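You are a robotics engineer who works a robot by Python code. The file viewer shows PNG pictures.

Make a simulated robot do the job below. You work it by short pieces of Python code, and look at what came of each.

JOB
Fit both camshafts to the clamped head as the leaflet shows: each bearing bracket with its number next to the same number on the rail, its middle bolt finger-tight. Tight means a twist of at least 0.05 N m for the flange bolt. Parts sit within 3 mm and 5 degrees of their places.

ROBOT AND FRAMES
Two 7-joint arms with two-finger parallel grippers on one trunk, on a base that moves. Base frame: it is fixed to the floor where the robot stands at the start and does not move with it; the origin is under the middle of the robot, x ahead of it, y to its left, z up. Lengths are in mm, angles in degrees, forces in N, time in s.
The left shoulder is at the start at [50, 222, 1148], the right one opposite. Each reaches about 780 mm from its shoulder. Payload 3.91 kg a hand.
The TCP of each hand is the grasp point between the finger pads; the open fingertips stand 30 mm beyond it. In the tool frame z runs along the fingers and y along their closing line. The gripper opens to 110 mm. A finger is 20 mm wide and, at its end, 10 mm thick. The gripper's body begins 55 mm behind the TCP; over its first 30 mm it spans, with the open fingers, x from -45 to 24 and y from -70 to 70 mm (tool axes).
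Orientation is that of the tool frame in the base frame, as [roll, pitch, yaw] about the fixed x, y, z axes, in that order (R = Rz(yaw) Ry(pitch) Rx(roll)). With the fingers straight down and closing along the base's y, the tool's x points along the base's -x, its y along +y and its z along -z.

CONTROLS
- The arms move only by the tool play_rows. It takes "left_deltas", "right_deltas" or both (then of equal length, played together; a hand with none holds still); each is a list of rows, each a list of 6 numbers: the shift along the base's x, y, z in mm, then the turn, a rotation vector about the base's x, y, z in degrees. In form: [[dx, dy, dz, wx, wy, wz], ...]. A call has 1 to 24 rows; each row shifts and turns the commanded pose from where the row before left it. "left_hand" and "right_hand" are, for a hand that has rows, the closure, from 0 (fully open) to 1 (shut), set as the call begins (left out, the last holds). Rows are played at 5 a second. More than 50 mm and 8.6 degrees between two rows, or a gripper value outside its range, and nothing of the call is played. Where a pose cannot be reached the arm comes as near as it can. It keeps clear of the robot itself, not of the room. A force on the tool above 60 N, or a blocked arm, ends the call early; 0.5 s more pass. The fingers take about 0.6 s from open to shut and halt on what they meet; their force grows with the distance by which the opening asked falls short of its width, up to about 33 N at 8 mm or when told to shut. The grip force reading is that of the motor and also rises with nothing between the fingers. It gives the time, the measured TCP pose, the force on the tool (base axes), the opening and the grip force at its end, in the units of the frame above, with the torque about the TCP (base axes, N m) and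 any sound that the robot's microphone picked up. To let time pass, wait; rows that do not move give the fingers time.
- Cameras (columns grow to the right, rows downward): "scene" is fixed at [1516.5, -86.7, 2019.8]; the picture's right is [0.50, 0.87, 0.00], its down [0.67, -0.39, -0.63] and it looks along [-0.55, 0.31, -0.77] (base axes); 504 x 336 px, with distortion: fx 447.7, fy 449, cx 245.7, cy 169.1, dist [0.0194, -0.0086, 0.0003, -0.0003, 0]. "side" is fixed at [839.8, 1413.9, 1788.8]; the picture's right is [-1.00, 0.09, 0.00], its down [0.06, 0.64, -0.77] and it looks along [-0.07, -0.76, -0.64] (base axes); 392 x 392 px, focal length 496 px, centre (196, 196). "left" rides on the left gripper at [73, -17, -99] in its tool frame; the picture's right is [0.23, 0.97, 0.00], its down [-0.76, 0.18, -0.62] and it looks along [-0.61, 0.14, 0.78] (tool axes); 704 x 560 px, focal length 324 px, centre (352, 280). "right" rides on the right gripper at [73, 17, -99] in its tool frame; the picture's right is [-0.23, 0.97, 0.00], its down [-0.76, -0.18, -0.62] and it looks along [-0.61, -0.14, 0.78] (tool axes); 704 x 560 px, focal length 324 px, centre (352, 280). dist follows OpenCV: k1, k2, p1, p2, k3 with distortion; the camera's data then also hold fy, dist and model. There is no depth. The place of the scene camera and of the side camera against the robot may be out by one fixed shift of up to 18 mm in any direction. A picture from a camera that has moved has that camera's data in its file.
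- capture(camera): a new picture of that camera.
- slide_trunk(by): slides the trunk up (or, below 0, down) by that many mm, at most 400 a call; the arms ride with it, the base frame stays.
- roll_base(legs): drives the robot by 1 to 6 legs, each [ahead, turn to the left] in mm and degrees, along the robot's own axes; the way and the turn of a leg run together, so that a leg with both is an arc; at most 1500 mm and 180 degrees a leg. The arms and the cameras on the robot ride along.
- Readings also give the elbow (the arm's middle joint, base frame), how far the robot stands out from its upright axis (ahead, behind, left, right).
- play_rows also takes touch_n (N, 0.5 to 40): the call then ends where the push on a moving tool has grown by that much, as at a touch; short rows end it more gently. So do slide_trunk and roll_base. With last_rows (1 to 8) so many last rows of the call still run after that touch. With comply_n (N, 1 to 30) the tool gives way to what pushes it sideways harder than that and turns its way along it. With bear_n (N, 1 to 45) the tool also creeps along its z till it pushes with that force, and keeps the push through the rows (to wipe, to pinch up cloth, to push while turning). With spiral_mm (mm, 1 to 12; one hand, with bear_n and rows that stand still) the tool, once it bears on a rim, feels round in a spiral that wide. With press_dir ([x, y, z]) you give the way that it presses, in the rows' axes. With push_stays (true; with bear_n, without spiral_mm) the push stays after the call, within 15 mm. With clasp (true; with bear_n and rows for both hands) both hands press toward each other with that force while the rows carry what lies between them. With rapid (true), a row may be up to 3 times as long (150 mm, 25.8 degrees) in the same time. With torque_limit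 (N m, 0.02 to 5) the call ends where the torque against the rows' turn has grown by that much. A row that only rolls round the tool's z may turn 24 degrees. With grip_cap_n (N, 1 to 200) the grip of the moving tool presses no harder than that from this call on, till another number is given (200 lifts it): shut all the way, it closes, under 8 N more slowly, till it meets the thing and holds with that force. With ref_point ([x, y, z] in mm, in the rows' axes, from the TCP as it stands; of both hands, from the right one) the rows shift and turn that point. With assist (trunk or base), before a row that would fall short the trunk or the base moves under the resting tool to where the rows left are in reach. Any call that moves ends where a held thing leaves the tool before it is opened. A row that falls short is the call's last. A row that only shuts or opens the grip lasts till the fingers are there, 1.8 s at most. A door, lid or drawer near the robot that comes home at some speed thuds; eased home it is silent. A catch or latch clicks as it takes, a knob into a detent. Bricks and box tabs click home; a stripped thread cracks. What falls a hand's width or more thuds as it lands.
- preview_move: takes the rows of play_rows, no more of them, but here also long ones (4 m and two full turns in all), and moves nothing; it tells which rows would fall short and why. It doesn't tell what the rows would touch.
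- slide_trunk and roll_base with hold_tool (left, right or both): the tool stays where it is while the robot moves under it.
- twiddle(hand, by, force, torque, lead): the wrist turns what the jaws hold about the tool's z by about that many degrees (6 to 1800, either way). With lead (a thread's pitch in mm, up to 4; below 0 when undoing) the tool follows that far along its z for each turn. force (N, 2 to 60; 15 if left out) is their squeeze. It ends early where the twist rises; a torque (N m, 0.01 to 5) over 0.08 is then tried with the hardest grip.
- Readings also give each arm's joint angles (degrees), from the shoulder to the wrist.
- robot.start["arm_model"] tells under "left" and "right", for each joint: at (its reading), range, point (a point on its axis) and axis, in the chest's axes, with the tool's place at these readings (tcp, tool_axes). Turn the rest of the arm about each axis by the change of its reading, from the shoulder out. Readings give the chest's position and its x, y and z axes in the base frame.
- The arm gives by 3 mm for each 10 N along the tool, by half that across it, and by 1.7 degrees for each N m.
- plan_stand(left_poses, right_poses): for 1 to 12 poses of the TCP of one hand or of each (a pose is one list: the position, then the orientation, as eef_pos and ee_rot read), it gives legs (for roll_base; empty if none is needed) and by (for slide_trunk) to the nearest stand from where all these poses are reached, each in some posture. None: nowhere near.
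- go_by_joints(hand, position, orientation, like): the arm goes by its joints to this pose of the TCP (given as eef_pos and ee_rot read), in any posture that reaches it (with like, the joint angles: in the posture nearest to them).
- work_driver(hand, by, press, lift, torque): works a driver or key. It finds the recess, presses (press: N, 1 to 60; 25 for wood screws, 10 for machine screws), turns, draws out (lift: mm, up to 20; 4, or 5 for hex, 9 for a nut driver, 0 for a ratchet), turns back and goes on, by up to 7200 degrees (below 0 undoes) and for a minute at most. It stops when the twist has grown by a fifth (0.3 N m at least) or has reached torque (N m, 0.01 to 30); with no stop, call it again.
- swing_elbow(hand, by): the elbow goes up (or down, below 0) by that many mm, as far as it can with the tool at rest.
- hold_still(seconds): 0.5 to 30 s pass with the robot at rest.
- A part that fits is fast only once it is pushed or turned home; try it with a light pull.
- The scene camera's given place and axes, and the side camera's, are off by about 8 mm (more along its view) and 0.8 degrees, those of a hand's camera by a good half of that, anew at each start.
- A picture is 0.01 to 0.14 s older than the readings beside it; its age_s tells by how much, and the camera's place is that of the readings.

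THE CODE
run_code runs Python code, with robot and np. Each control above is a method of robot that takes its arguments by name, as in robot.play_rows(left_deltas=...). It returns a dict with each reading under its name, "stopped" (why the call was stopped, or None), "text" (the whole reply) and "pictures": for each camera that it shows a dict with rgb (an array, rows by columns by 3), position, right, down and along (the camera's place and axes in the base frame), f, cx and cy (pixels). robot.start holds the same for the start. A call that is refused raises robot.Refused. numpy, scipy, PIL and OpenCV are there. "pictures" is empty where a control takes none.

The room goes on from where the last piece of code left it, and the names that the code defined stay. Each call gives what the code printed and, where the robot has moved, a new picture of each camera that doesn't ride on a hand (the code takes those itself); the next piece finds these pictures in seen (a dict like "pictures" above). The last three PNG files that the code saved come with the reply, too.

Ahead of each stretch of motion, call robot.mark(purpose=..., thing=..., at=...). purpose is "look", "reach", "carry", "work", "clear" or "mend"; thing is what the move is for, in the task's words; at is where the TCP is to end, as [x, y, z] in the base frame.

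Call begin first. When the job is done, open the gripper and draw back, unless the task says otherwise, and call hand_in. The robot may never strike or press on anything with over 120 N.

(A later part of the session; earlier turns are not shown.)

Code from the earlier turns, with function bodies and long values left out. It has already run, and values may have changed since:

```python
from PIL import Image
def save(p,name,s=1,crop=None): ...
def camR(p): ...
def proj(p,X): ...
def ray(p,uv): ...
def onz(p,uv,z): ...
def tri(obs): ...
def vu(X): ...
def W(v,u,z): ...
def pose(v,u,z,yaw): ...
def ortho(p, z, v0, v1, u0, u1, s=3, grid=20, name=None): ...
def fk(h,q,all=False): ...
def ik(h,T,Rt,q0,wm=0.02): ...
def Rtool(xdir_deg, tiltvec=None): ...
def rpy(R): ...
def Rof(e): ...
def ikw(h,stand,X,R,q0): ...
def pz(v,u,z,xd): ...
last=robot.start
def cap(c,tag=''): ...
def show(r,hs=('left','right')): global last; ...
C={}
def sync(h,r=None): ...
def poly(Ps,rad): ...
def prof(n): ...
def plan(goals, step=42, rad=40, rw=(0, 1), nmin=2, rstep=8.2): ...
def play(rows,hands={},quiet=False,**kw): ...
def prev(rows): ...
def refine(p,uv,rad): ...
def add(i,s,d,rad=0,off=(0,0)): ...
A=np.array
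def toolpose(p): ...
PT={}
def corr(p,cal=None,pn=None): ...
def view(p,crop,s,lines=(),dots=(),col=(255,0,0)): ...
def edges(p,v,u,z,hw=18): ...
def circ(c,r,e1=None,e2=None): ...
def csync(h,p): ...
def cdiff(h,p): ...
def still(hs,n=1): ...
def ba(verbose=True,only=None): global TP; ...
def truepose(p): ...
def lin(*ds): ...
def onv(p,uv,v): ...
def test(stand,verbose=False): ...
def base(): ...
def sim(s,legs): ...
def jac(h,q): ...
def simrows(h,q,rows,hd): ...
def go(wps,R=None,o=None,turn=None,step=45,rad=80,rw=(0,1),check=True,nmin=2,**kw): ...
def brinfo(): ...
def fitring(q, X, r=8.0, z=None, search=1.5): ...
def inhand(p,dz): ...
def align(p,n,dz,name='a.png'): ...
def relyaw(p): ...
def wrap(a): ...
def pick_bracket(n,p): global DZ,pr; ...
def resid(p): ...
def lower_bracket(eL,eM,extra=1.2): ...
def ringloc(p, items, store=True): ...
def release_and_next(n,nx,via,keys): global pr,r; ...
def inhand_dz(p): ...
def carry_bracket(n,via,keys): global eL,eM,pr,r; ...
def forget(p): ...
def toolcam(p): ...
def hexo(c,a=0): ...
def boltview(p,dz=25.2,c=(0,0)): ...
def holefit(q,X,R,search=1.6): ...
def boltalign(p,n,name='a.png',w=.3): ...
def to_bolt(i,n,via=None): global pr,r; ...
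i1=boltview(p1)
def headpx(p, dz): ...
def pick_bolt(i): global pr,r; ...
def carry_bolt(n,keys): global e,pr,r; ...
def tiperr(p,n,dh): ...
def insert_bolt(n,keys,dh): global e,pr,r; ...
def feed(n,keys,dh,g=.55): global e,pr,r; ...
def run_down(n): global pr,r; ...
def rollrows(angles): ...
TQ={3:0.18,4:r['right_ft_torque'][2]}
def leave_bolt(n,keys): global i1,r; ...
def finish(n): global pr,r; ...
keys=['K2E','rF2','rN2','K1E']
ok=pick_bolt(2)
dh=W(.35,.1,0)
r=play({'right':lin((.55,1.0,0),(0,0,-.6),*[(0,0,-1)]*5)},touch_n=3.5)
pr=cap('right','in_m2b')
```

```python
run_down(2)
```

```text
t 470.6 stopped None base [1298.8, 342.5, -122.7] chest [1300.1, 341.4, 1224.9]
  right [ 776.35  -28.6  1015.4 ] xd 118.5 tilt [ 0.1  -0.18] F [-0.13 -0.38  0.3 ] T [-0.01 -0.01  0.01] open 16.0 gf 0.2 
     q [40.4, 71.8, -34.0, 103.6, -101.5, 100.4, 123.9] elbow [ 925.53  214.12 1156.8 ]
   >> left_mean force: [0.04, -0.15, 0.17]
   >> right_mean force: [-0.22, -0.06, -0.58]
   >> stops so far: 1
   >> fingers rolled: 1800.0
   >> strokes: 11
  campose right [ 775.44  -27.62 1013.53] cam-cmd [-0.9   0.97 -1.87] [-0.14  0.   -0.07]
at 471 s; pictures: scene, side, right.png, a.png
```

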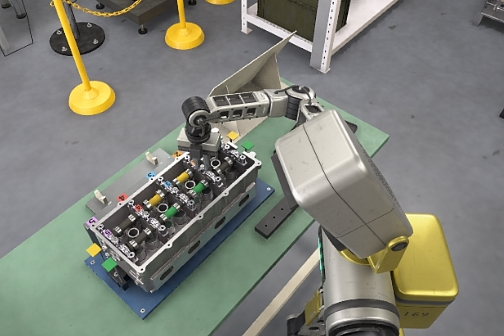

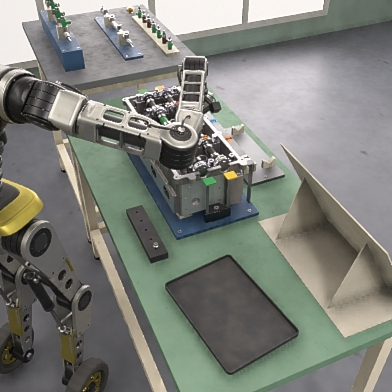

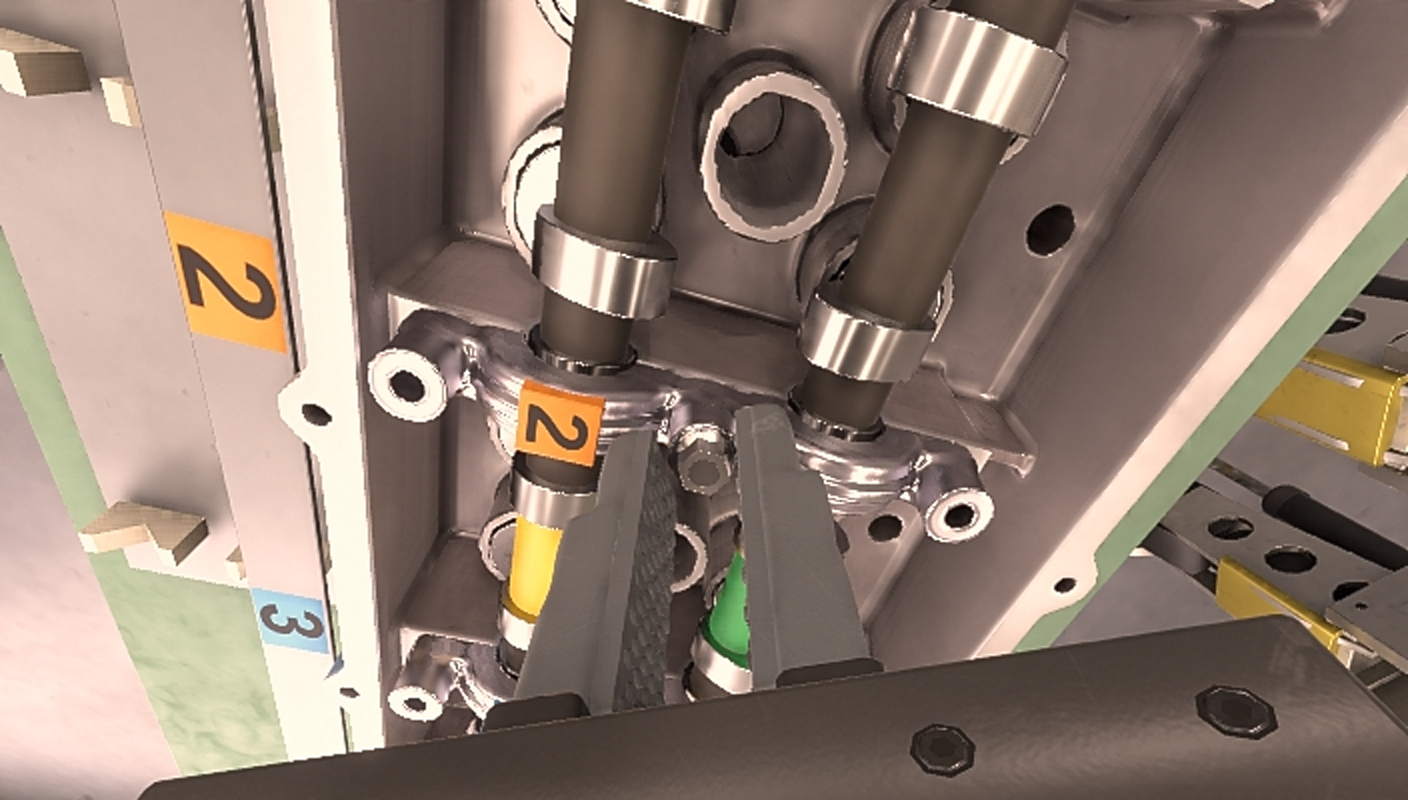

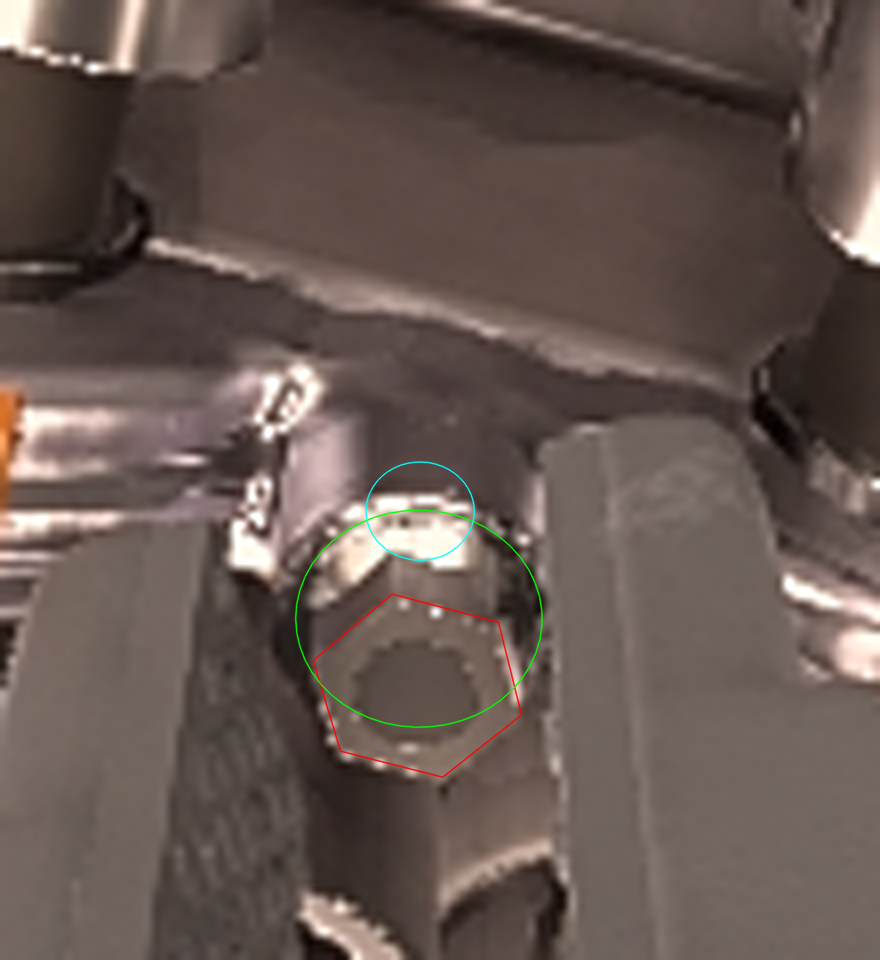

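```python
finish(2)
```

```text
t 472.8 stopped None base [1298.8, 342.5, -122.7] chest [1300.1, 341.5, 1224.9]
  right [ 776.39  -27.55 1015.9 ] xd -61.1 tilt [ 0.06 -0.31] F [-0.07 -0.51  0.2 ] T [-0.03 -0.01  0.01] open 20.0 gf 0.2 
     q [44.9, 73.8, -40.3, 103.6, -99.6, 98.0, -56.2] elbow [ 922.92  216.06 1168.6 ]
   >> right joints allow a turn about the tool's z of: [230.0, -110.0]
   >> stops so far: 1
  cmd right [ 776.35  -28.6  1015.4 ] meas-cmd [0.04 1.04 0.5 ]
t 473.3 stopped None base [1298.8, 342.5, -122.7] chest [1300.0, 341.3, 1224.9]
  right [ 775.88  -27.8  1016.  ] xd -61.5 tilt [ 0.14 -0.26] F [-1.45  0.39  0.  ] T [-0.05  0.04  0.01] open 8.6 gf 33.2 
     q [44.9, 73.8, -40.3, 103.6, -99.6, 98.0, -55.8] elbow [ 922.92  216.06 1168.6 ]
   >> left_mean force: [-0.08, -0.05, 0.14]
   >> right_mean force: [-0.82, -0.68, -0.11]
   >> right joints allow a turn about the tool's z of: [230.0, -110.0]
   >> stops so far: 1
  cmd right [ 776.35  -28.6  1015.4 ] meas-cmd [-0.47  0.79  0.6 ]
t 477.6 stopped None base [1298.8, 342.5, -122.7] chest [1300.1, 341.4, 1224.9]
  right [ 776.45  -28.   1015.9 ] xd -94.1 tilt [ 0.09 -0.21] F [ 1.  -1.4  0. ] T [0.03 0.12 0.14] open 8.7 gf 32.9 
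     q [44.0, 73.5, -39.1, 103.8, -100.0, 98.3, -23.1] elbow [ 923.01  216.35 1165.5 ]
   >> left_mean force: [-0.01, 0.05, 0.15]
   >> right_mean force: [-0.05, 0.1, 0.49]
   >> right joints allow a turn about the tool's z of: [200.0, -150.0]
   >> stops so far: 1
  cmd right [ 776.35  -28.6  1015.4 ] meas-cmd [0.1 0.6 0.5]
at 478 s; pictures: scene, side, a.png
```

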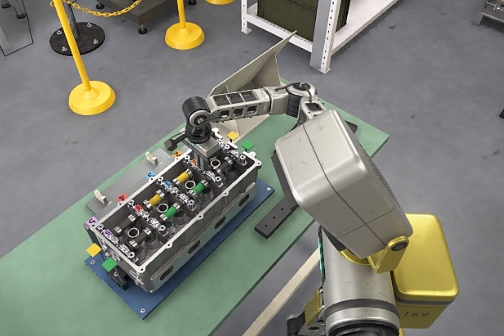

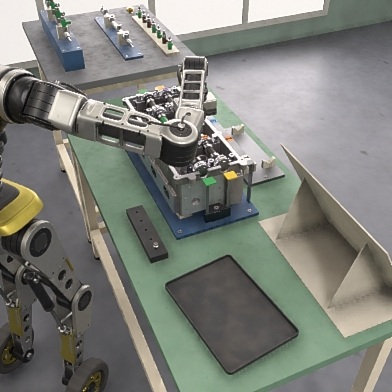

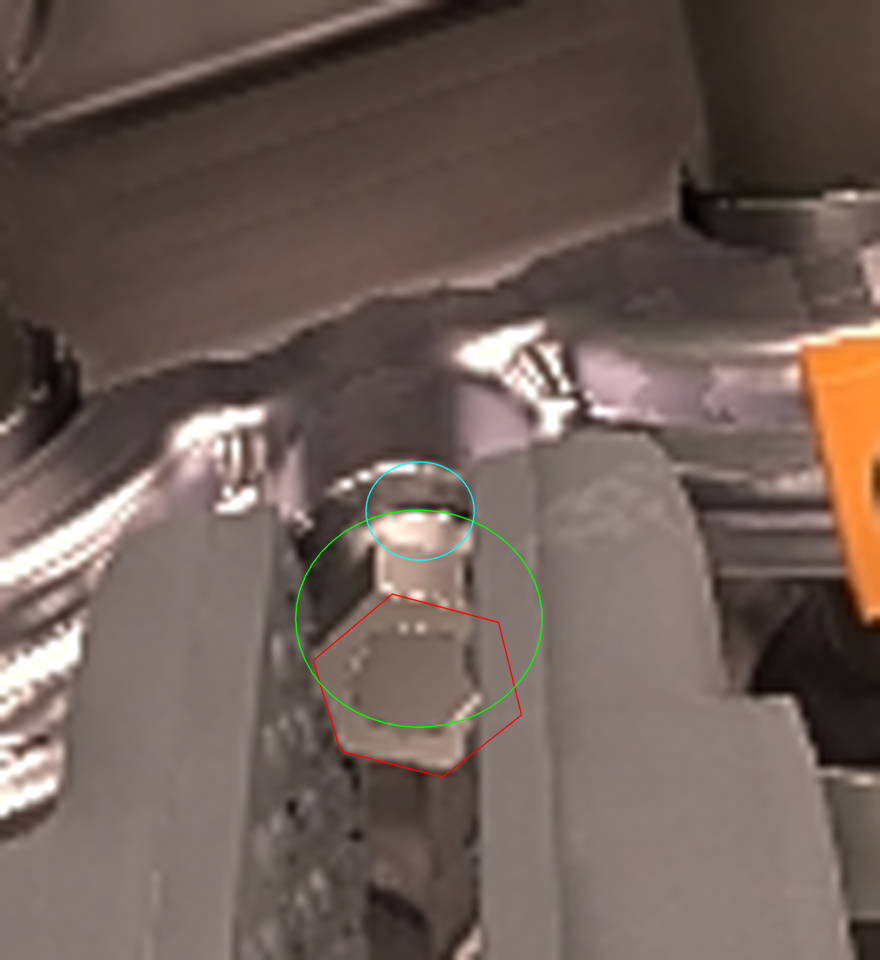

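```python
TQ[2]=0.14
leave_bolt(2,['K2E','rF2','rN2'])
print(vu(C['right'][0]))
assert np.linalg.norm(C['right'][0]-last['right_eef_pos'])<3
to_bolt(1,1)
T,R=toolpose(pr); z=(T[2]+last['right_eef_pos'][2]-.6)/2; dz=z-PT['B1'][2]; c=headpx(pr,dz); print(c)
Image.fromarray(np.hstack([i1,boltview(pr,dz,c[:2])])).save('a.png')
```

```text
t 478.2 stopped None base [1298.8, 342.5, -122.7] chest [1300.1, 341.5, 1224.9]
  right [ 776.57  -27.93 1015.9 ] xd -94.5 tilt [-0.03 -0.4 ] F [-0.5   0.38 -0.7 ] T [ 0.01 -0.04  0.01] open 21.9 gf 0.1 
     q [44.0, 73.5, -39.1, 103.8, -100.0, 98.3, -22.6] elbow [ 923.01  216.35 1165.5 ]
   >> left_mean force: [-0.24, 0.11, -0.11]
   >> right_mean force: [-0.19, 0.29, 0.14]
   >> right joints allow a turn about the tool's z of: [200.0, -150.0]
   >> stops so far: 1
  cmd right [ 776.35  -28.6  1015.4 ] meas-cmd [0.23 0.66 0.5 ]
  ringloc 115 [ 776.23  -26.75 1014.87] {'K2E': [0.3, 0.4], 'rF2': [-0.3, -0.2], 'rN2': [-0.1, -0.1]}
[ 776.27  -27.36 1015.05]
12 rows: every row is in reach
t 481.1 stopped None base [1298.8, 342.5, -122.7] chest [1299.8, 342.3, 1225.4]
  right [981.53 180.   881.1 ] xd -59.8 tilt [ 0.32 -0.16] F [ 0.56 -0.83 -0.2 ] T [-0.   -0.03  0.01] open 21.9 gf 0.0 
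     q [44.0, 118.6, -105.3, 132.5, -118.6, 35.2, -56.0] elbow [1066.57  314.39 1312.1 ]
   >> right joints allow a turn about the tool's z of: [250.0, -170.0]
   >> stops so far: 1
  cmd right [981.94 181.06 880.  ] meas-cmd [-0.41 -1.07  1.1 ]
  campose right [980.51 180.66 879.24] cam-cmd [-1.44 -0.41 -0.76] [-0.17 -0.4   0.15]
[-2.2  -2.   40.32]
at 481 s; pictures: scene, side, a.png
```

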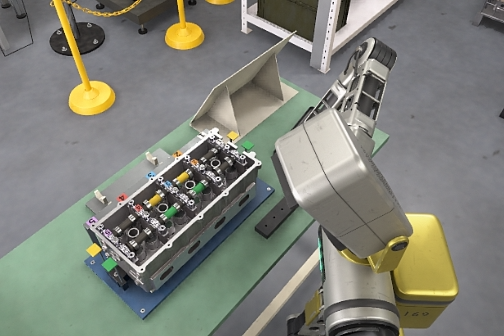

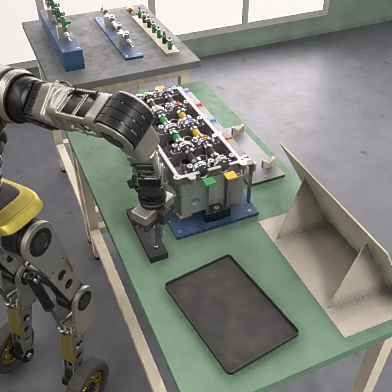

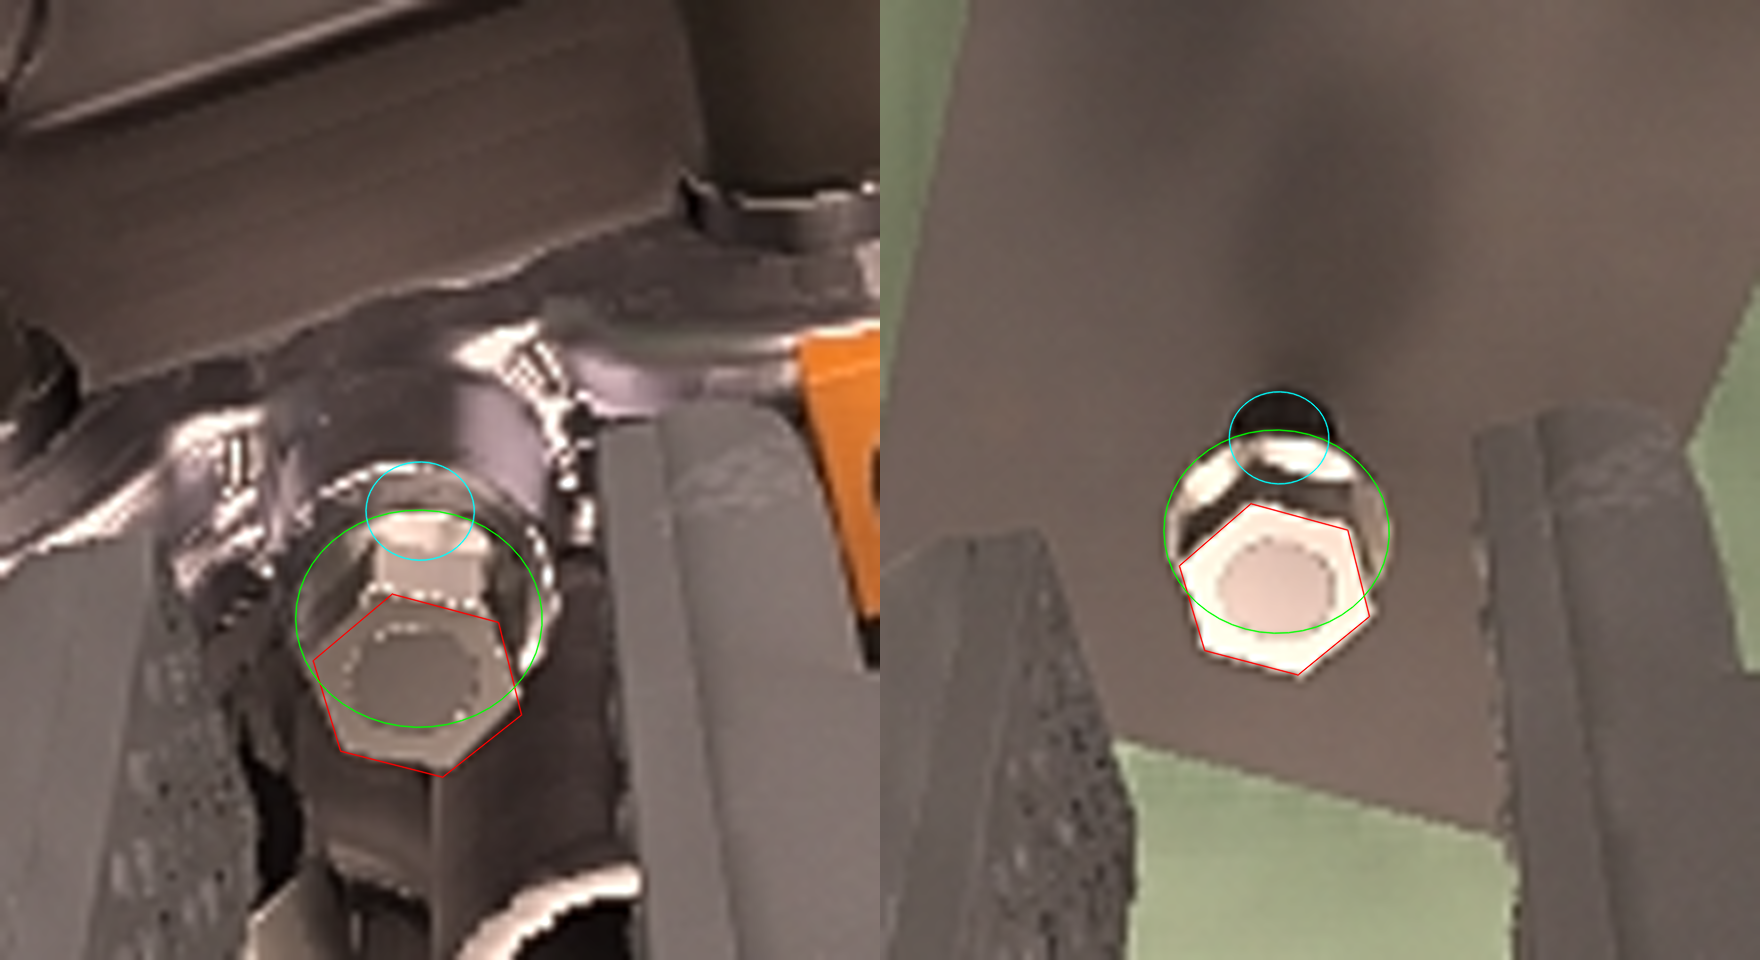

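```python
def ray_(p,uv):
    d=A(p['along'])+A(p['right'])*(uv[0]-p['cx'])/p['f']+A(p['down'])*(uv[1]-p['cy'])/p['f']; return A(p['position'],float),d/np.linalg.norm(d)
def tri_(rs):
    M=sum(np.eye(3)-np.outer(d,d) for o,d in rs); b=sum((np.eye(3)-np.outer(d,d))@o for o,d in rs); return np.linalg.solve(M,b)
print('green',vu(tri_([ray_(seen['scene'],(248,145.5)),ray_(seen['side'],(210,181))])))
print('yellow',vu(tri_([ray_(seen['scene'],(233.5,135)),ray_(seen['side'],(232,175))])))
print({k:vu(PT[k]).round(1) for k in ['rF1','rN1','rF2','rN2','K1M','K1E','m1','t1']})
```

```text
green [797.49 140.35 981.38]
yellow [734.01 142.44 983.15]
{'rF1': array([885.5,  99. , 972.5]), 'rN1': array([689.6,  99.3, 972.5]), 'rF2': array([885.2, -46.9, 972.5]), 'rN2': array([689.2, -46.7, 972.6]), 'K1M': array([775.7,  80.6, 981.5]), 'K1E': array([839.5,  80.8, 981.7]), 'm1': array([776.7,  79.2, 960.4]), 't1': array([775.9,  26.2, 953.7])}
at 481 s; pictures: none, as the robot has not moved
```

```python
TIP=A([0,0.1,63.2]); keys=['K1E','rF1','rN1','rF2']
ok=pick_bolt(1); print(ok)
if ok: carry_bolt(1,keys[:3])
```

```text
head in tool [-2.2  -2.   40.32] move [  0.73   2.86 -15.23] off [-0.92 -0.74 -0.13]
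t 482.2 stopped None base [1298.8, 342.5, -122.7] chest [1299.8, 342.3, 1225.4]
  right [981.75 184.36 864.4 ] xd -59.8 tilt [ 0.41 -0.11] F [-0.13 -0.38 -1.1 ] T [-0.02  0.04 -0.03] open 21.9 gf 0.1 
     q [44.4, 115.8, -108.2, 130.1, -121.9, 33.4, -53.4] elbow [1054.53  314.99 1300.4 ]
   >> right joints allow a turn about the tool's z of: [260.0, -170.0]
   >> stops so far: 1
  cmd right [982.3  183.63 864.11] meas-cmd [-0.56  0.73  0.29]
  campose right [981.24 183.88 863.97] cam-cmd [-1.06  0.25 -0.14] [-0.11 -0.5   0.23]
  head in tool [ 0.6 -0.2 25.1]
t 482.8 stopped None base [1298.8, 342.5, -122.7] chest [1300.0, 342.3, 1225.4]
  right [982.   184.48 864.8 ] xd -59.8 tilt [ 0.27 -0.07] F [0.54 0.66 2.1 ] T [ 0.02 -0.03  0.  ] open 8.7 gf 33.2 
     q [44.4, 115.9, -108.2, 130.1, -121.9, 33.4, -53.4] elbow [1054.53  314.99 1300.4 ]
   >> left_mean force: [0.2, 0.11, -0.05]
   >> right_mean force: [0.18, 0.07, 1.05]
   >> right joints allow a turn about the tool's z of: [260.0, -170.0]
   >> stops so far: 1
  cmd right [982.3  183.63 864.11] meas-cmd [-0.3   0.85  0.69]
True
16 rows: every row is in reach
t 486.3 stopped None base [1298.8, 342.5, -122.7] chest [1299.7, 342.4, 1225.2]
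  right [ 778.89   79.64 1049.3 ] xd -59.8 tilt [ 0.41 -0.11] F [ 0.28 -0.73  0.2 ] T [0.03 0.01 0.01] open 8.7 gf 32.8 
     q [26.5, 100.5, -31.6, 105.1, -81.8, 83.2, -71.9] elbow [ 982.47  279.16 1273.3 ]
   >> right joints allow a turn about the tool's z of: [280.0, -100.0]
   >> stops so far: 1
  cmd right [ 776.23   79.91 1049.  ] meas-cmd [ 2.67 -0.27  0.3 ]
  ringloc 119 [ 776.93   80.2  1049.32] {'K1E': [-1.1, 0.5], 'rF1': [0.4, -0.4], 'rN1': [0.3, -0.1]}
  tip-aim [ 1.41 -0.03  3.76] hole-model [ 0.2 -0.6  0. ] tilt [ 0.47 -0.12] true-cmd [0.7  0.29 0.32]
at 486 s; pictures: scene, side, b.png, a.png, right.png
```

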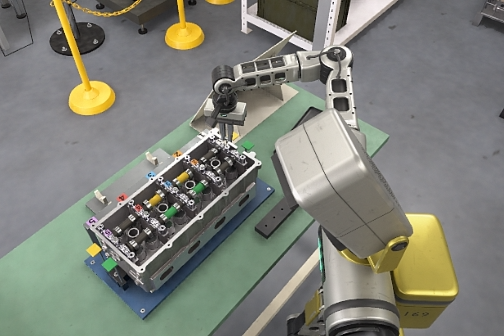

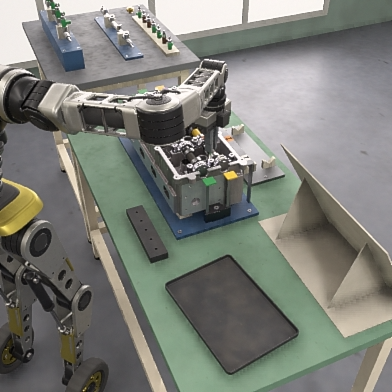

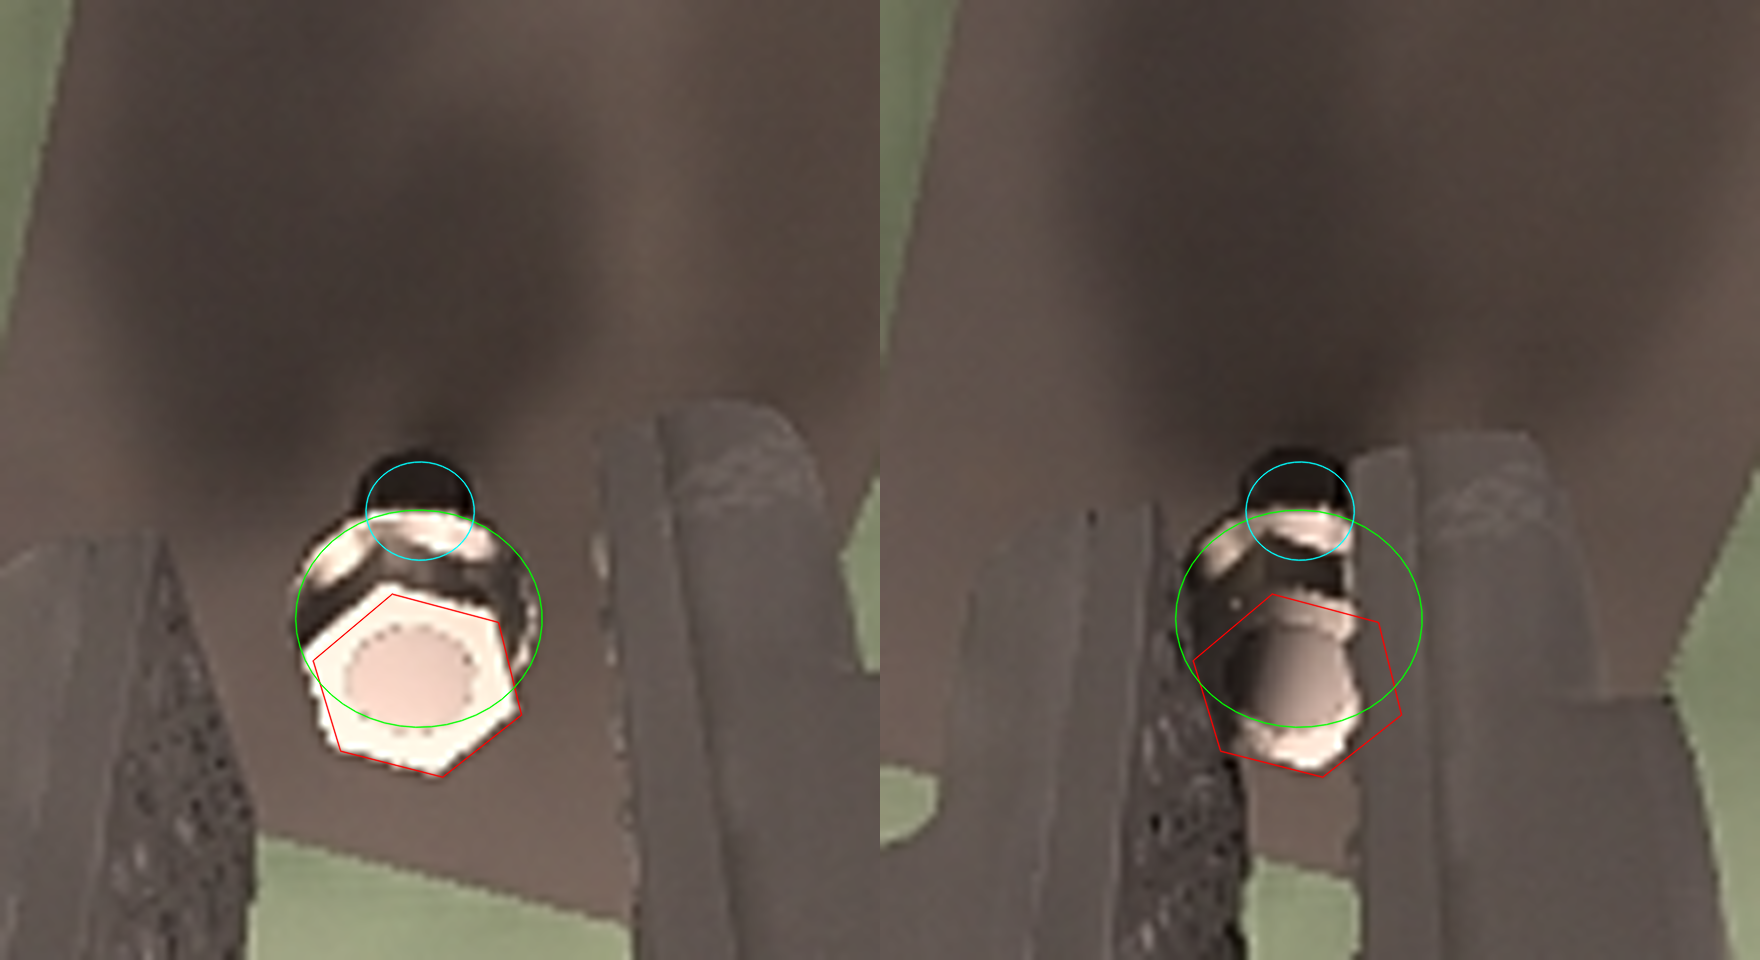

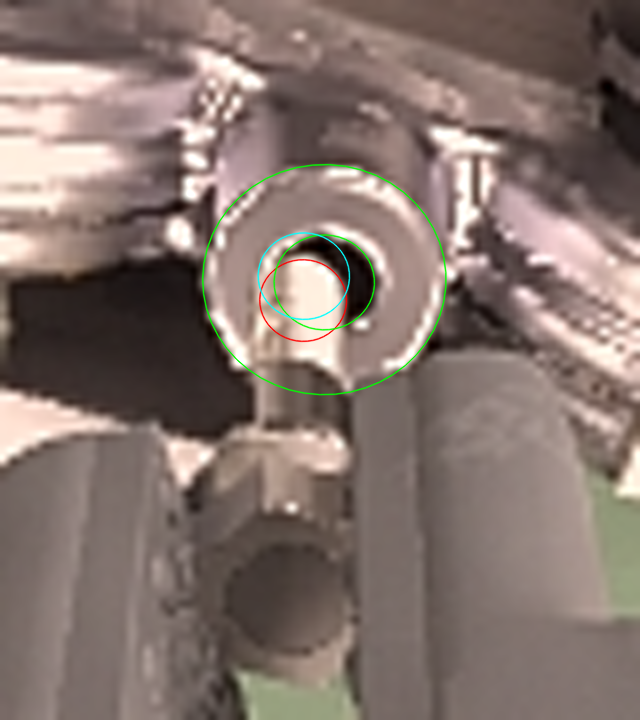

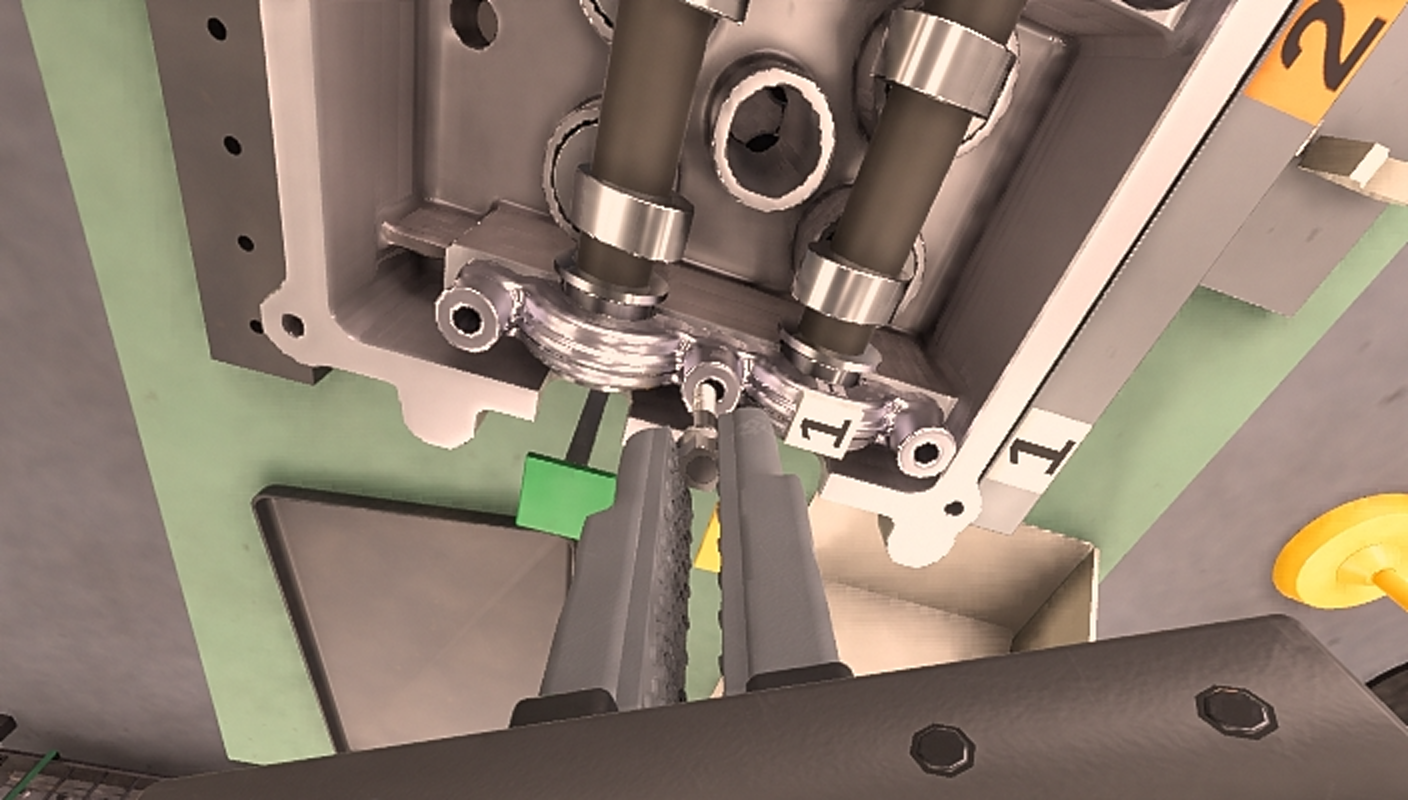

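```python
keys=keys[:3]; TIP=A([0.3,-0.05,63.2]); dh=W(.45,-.8,0)
e=tiperr(pr,1,dh)
insert_bolt(1,keys,dh)
```

```text
tip-hole [ 1.45 -0.01  3.76] tilt [ 0.47 -0.12] true-cmd [0.7  0.29 0.32]
t 486.9 stopped None base [1298.8, 342.5, -122.7] chest [1299.7, 342.3, 1225.2]
  right [ 774.62   79.19 1046.5 ] xd -59.8 tilt [ 0.41 -0.11] F [ 0.06 -0.13  0.2 ] T [-0.02  0.01  0.01] open 8.7 gf 33.2 
     q [26.3, 100.2, -31.6, 104.8, -82.1, 83.1, -72.1] elbow [ 979.03  279.59 1271.1 ]
   >> right joints allow a turn about the tool's z of: [280.0, -100.0]
   >> stops so far: 1
  cmd right [ 775.29   79.91 1046.84] meas-cmd [-0.67 -0.73 -0.34]
  ringloc 120 [ 775.69   79.92 1046.98] {'K1E': [-1.0, 0.7], 'rF1': [0.4, -0.3], 'rN1': [0.4, -0.1]}
  tip-hole [ 0.13 -0.28  1.43] tilt [ 0.39 -0.13] true-cmd [0.4  0.01 0.15]
t 489.7 stopped stopped in row 12 (right hand): the force on the tool changed by as much as was asked; the commanded pose now lies on the row's line, as far along as the tool got base [1298.8, 342.5, -122.7] chest [1299.8, 342.3, 1225.2]
  right [ 776.04   79.65 1022.9 ] xd -59.8 tilt [ 0.41 -0.11] F [-1.26  0.32 -0.1 ] T [-0.04  0.01 -0.03] open 8.7 gf 33.0 
     q [24.9, 99.5, -34.5, 104.7, -83.5, 79.1, -72.1] elbow [ 977.8   279.38 1268.6 ]
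   >> right joints allow a turn about the tool's z of: [240.0, -100.0]
   >> stops so far: 1
   >> stopped in row 12 (right hand): the force on the tool changed by as much as was asked; the commanded pose now lies on the row's line, as far along as the tool got
  cmd right [ 775.22   80.07 1018.34] meas-cmd [ 0.83 -0.42  4.56]
  ringloc 121 [ 774.97   81.26 1022.38] {'K1E': [0.3, 1.0], 'rF1': [-0.3, -0.5], 'rN1': [0.0, -0.4]}
  tip-hole [ -0.49   1.05 -23.18] tilt [ 0.48 -0.13] true-cmd [-1.07  1.61 -0.52]
at 490 s; pictures: scene, side, a.png
```

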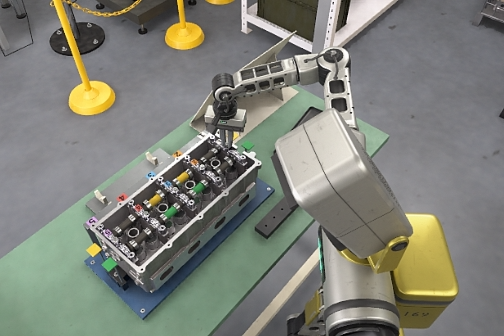

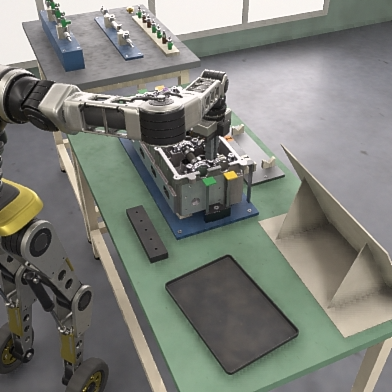

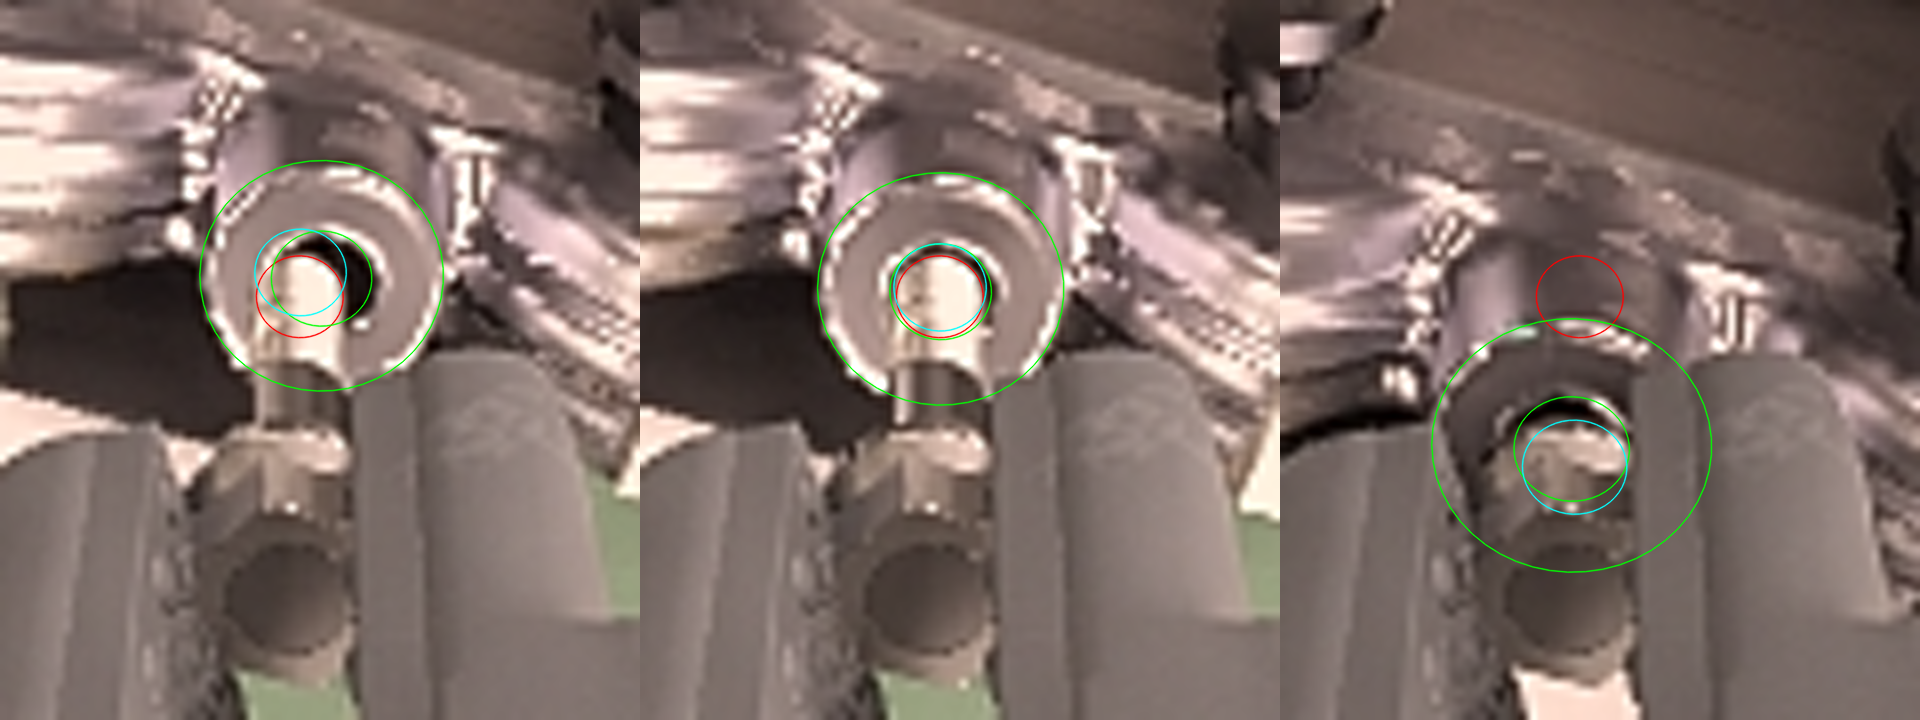

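```python
r=play({'right':lin((.55,-1.1,0),(0,0,-.6),*[(0,0,-1)]*5)},touch_n=3.5)
pr=cap('right','in_m1b'); ringloc(pr,keys[:3],False); e=tiperr(pr,1,dh)
if r['stopped']: C['right'][0]=(C['right'][0]+2*truepose(pr)[0])/3
```

```text
t 491.6 stopped stopped in row 7 (right hand): the force on the tool changed by as much as was asked; the commanded pose now lies on the row's line, as far along as the tool got base [1298.8, 342.5, -122.7] chest [1299.8, 342.4, 1225.1]
  right [ 776.7    78.16 1019.9 ] xd -59.9 tilt [ 0.14 -0.04] F [-0.47  0.16  1.1 ] T [-0.04  0.01 -0.05] open 8.7 gf 33.1 
     q [24.7, 99.4, -34.6, 105.1, -84.0, 78.6, -71.6] elbow [ 977.8   279.38 1268.6 ]
   >> right joints allow a turn about the tool's z of: [240.0, -100.0]
   >> stops so far: 1
   >> stopped in row 7 (right hand): the force on the tool changed by as much as was asked; the commanded pose now lies on the row's line, as far along as the tool got
  cmd right [ 775.88   79.62 1016.95] meas-cmd [ 0.82 -1.46  2.95]
  ringloc 122 [ 775.57   80.33 1019.82] {'K1E': [0.4, 1.3], 'rF1': [-0.5, -0.6], 'rN1': [0.1, -0.4]}
  tip-hole [ -0.14   0.09 -25.74] tilt [ 0.26 -0.15] true-cmd [-1.13  2.16 -0.08]
at 492 s; pictures: scene, side, a.png
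```

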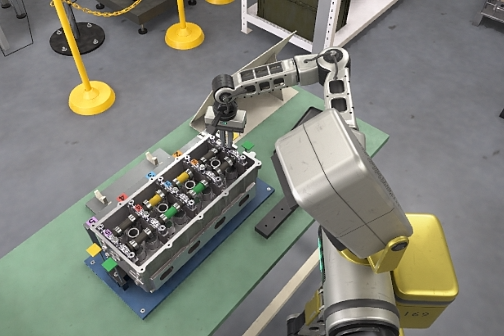

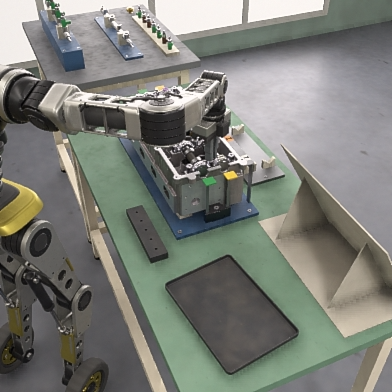

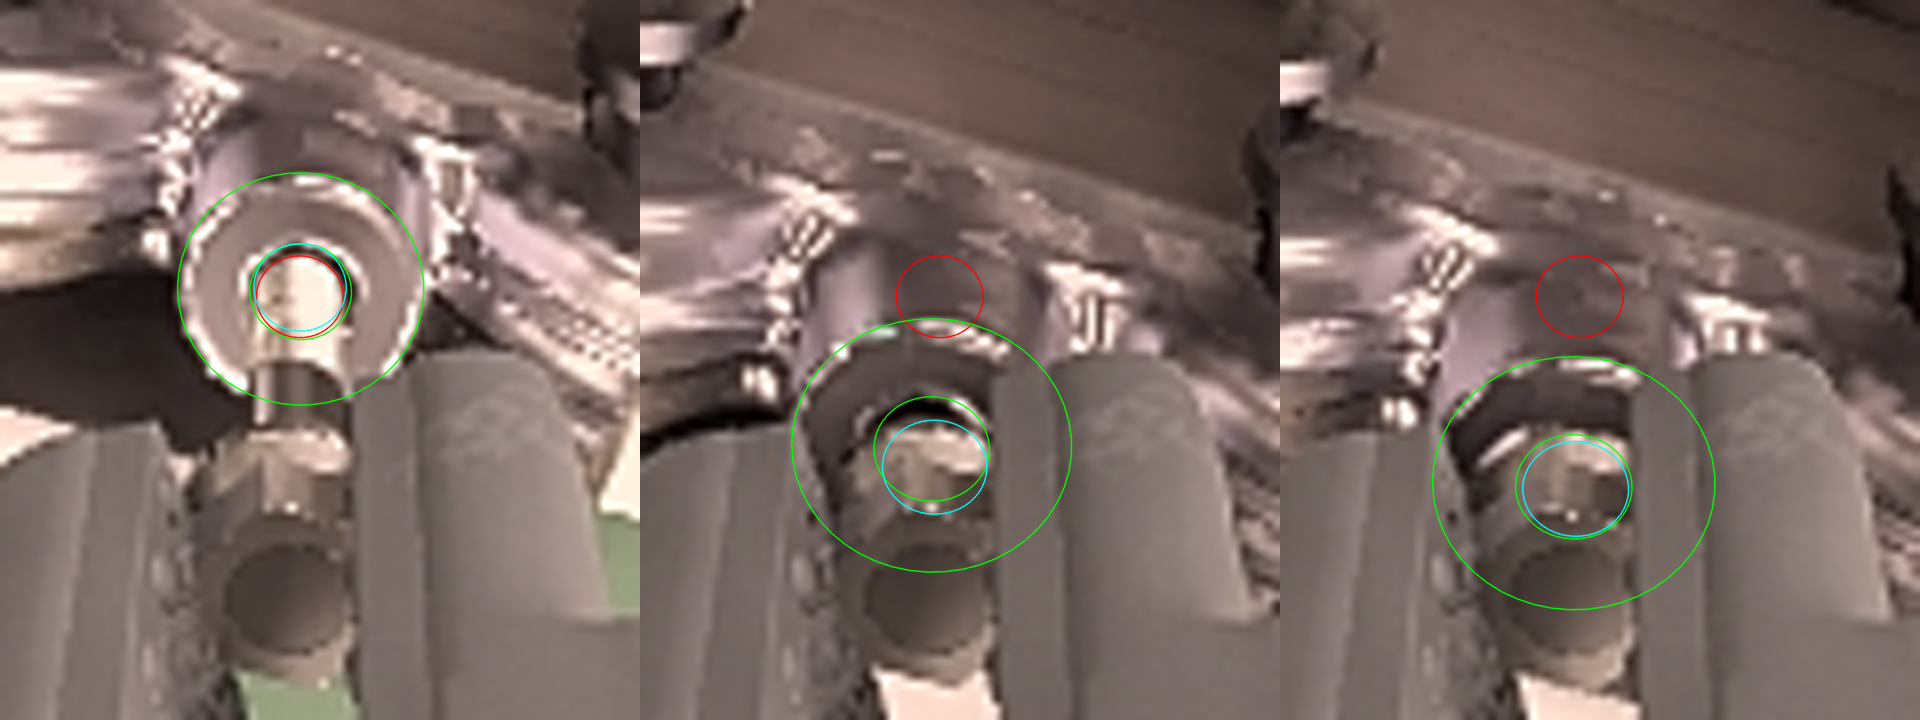

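```python
run_down(1)
```

```text
t 550.6 stopped None base [1298.8, 342.5, -122.7] chest [1299.8, 342.4, 1225.2]
  right [ 777.21   79.36 1016.8 ] xd 118.2 tilt [-0.66 -0.47] F [ 0.1   0.28 -1.  ] T [-0.01  0.03  0.  ] open 16.2 gf 0.0 
     q [5.8, 108.2, -24.8, 106.0, -76.7, 67.0, 109.0] elbow [ 974.58  264.31 1313.9 ]
   >> left_mean force: [-0.59, -0.08, -0.25]
   >> right_mean force: [-0.43, -0.18, -0.11]
   >> stops so far: 1
   >> fingers rolled: 1800.0
   >> strokes: 11
  campose right [ 776.67   79.62 1016.58] cam-cmd [-0.55  0.26 -0.22] [-0.07 -0.03 -0.03]
at 551 s; pictures: scene, side, right.png, a.png
```

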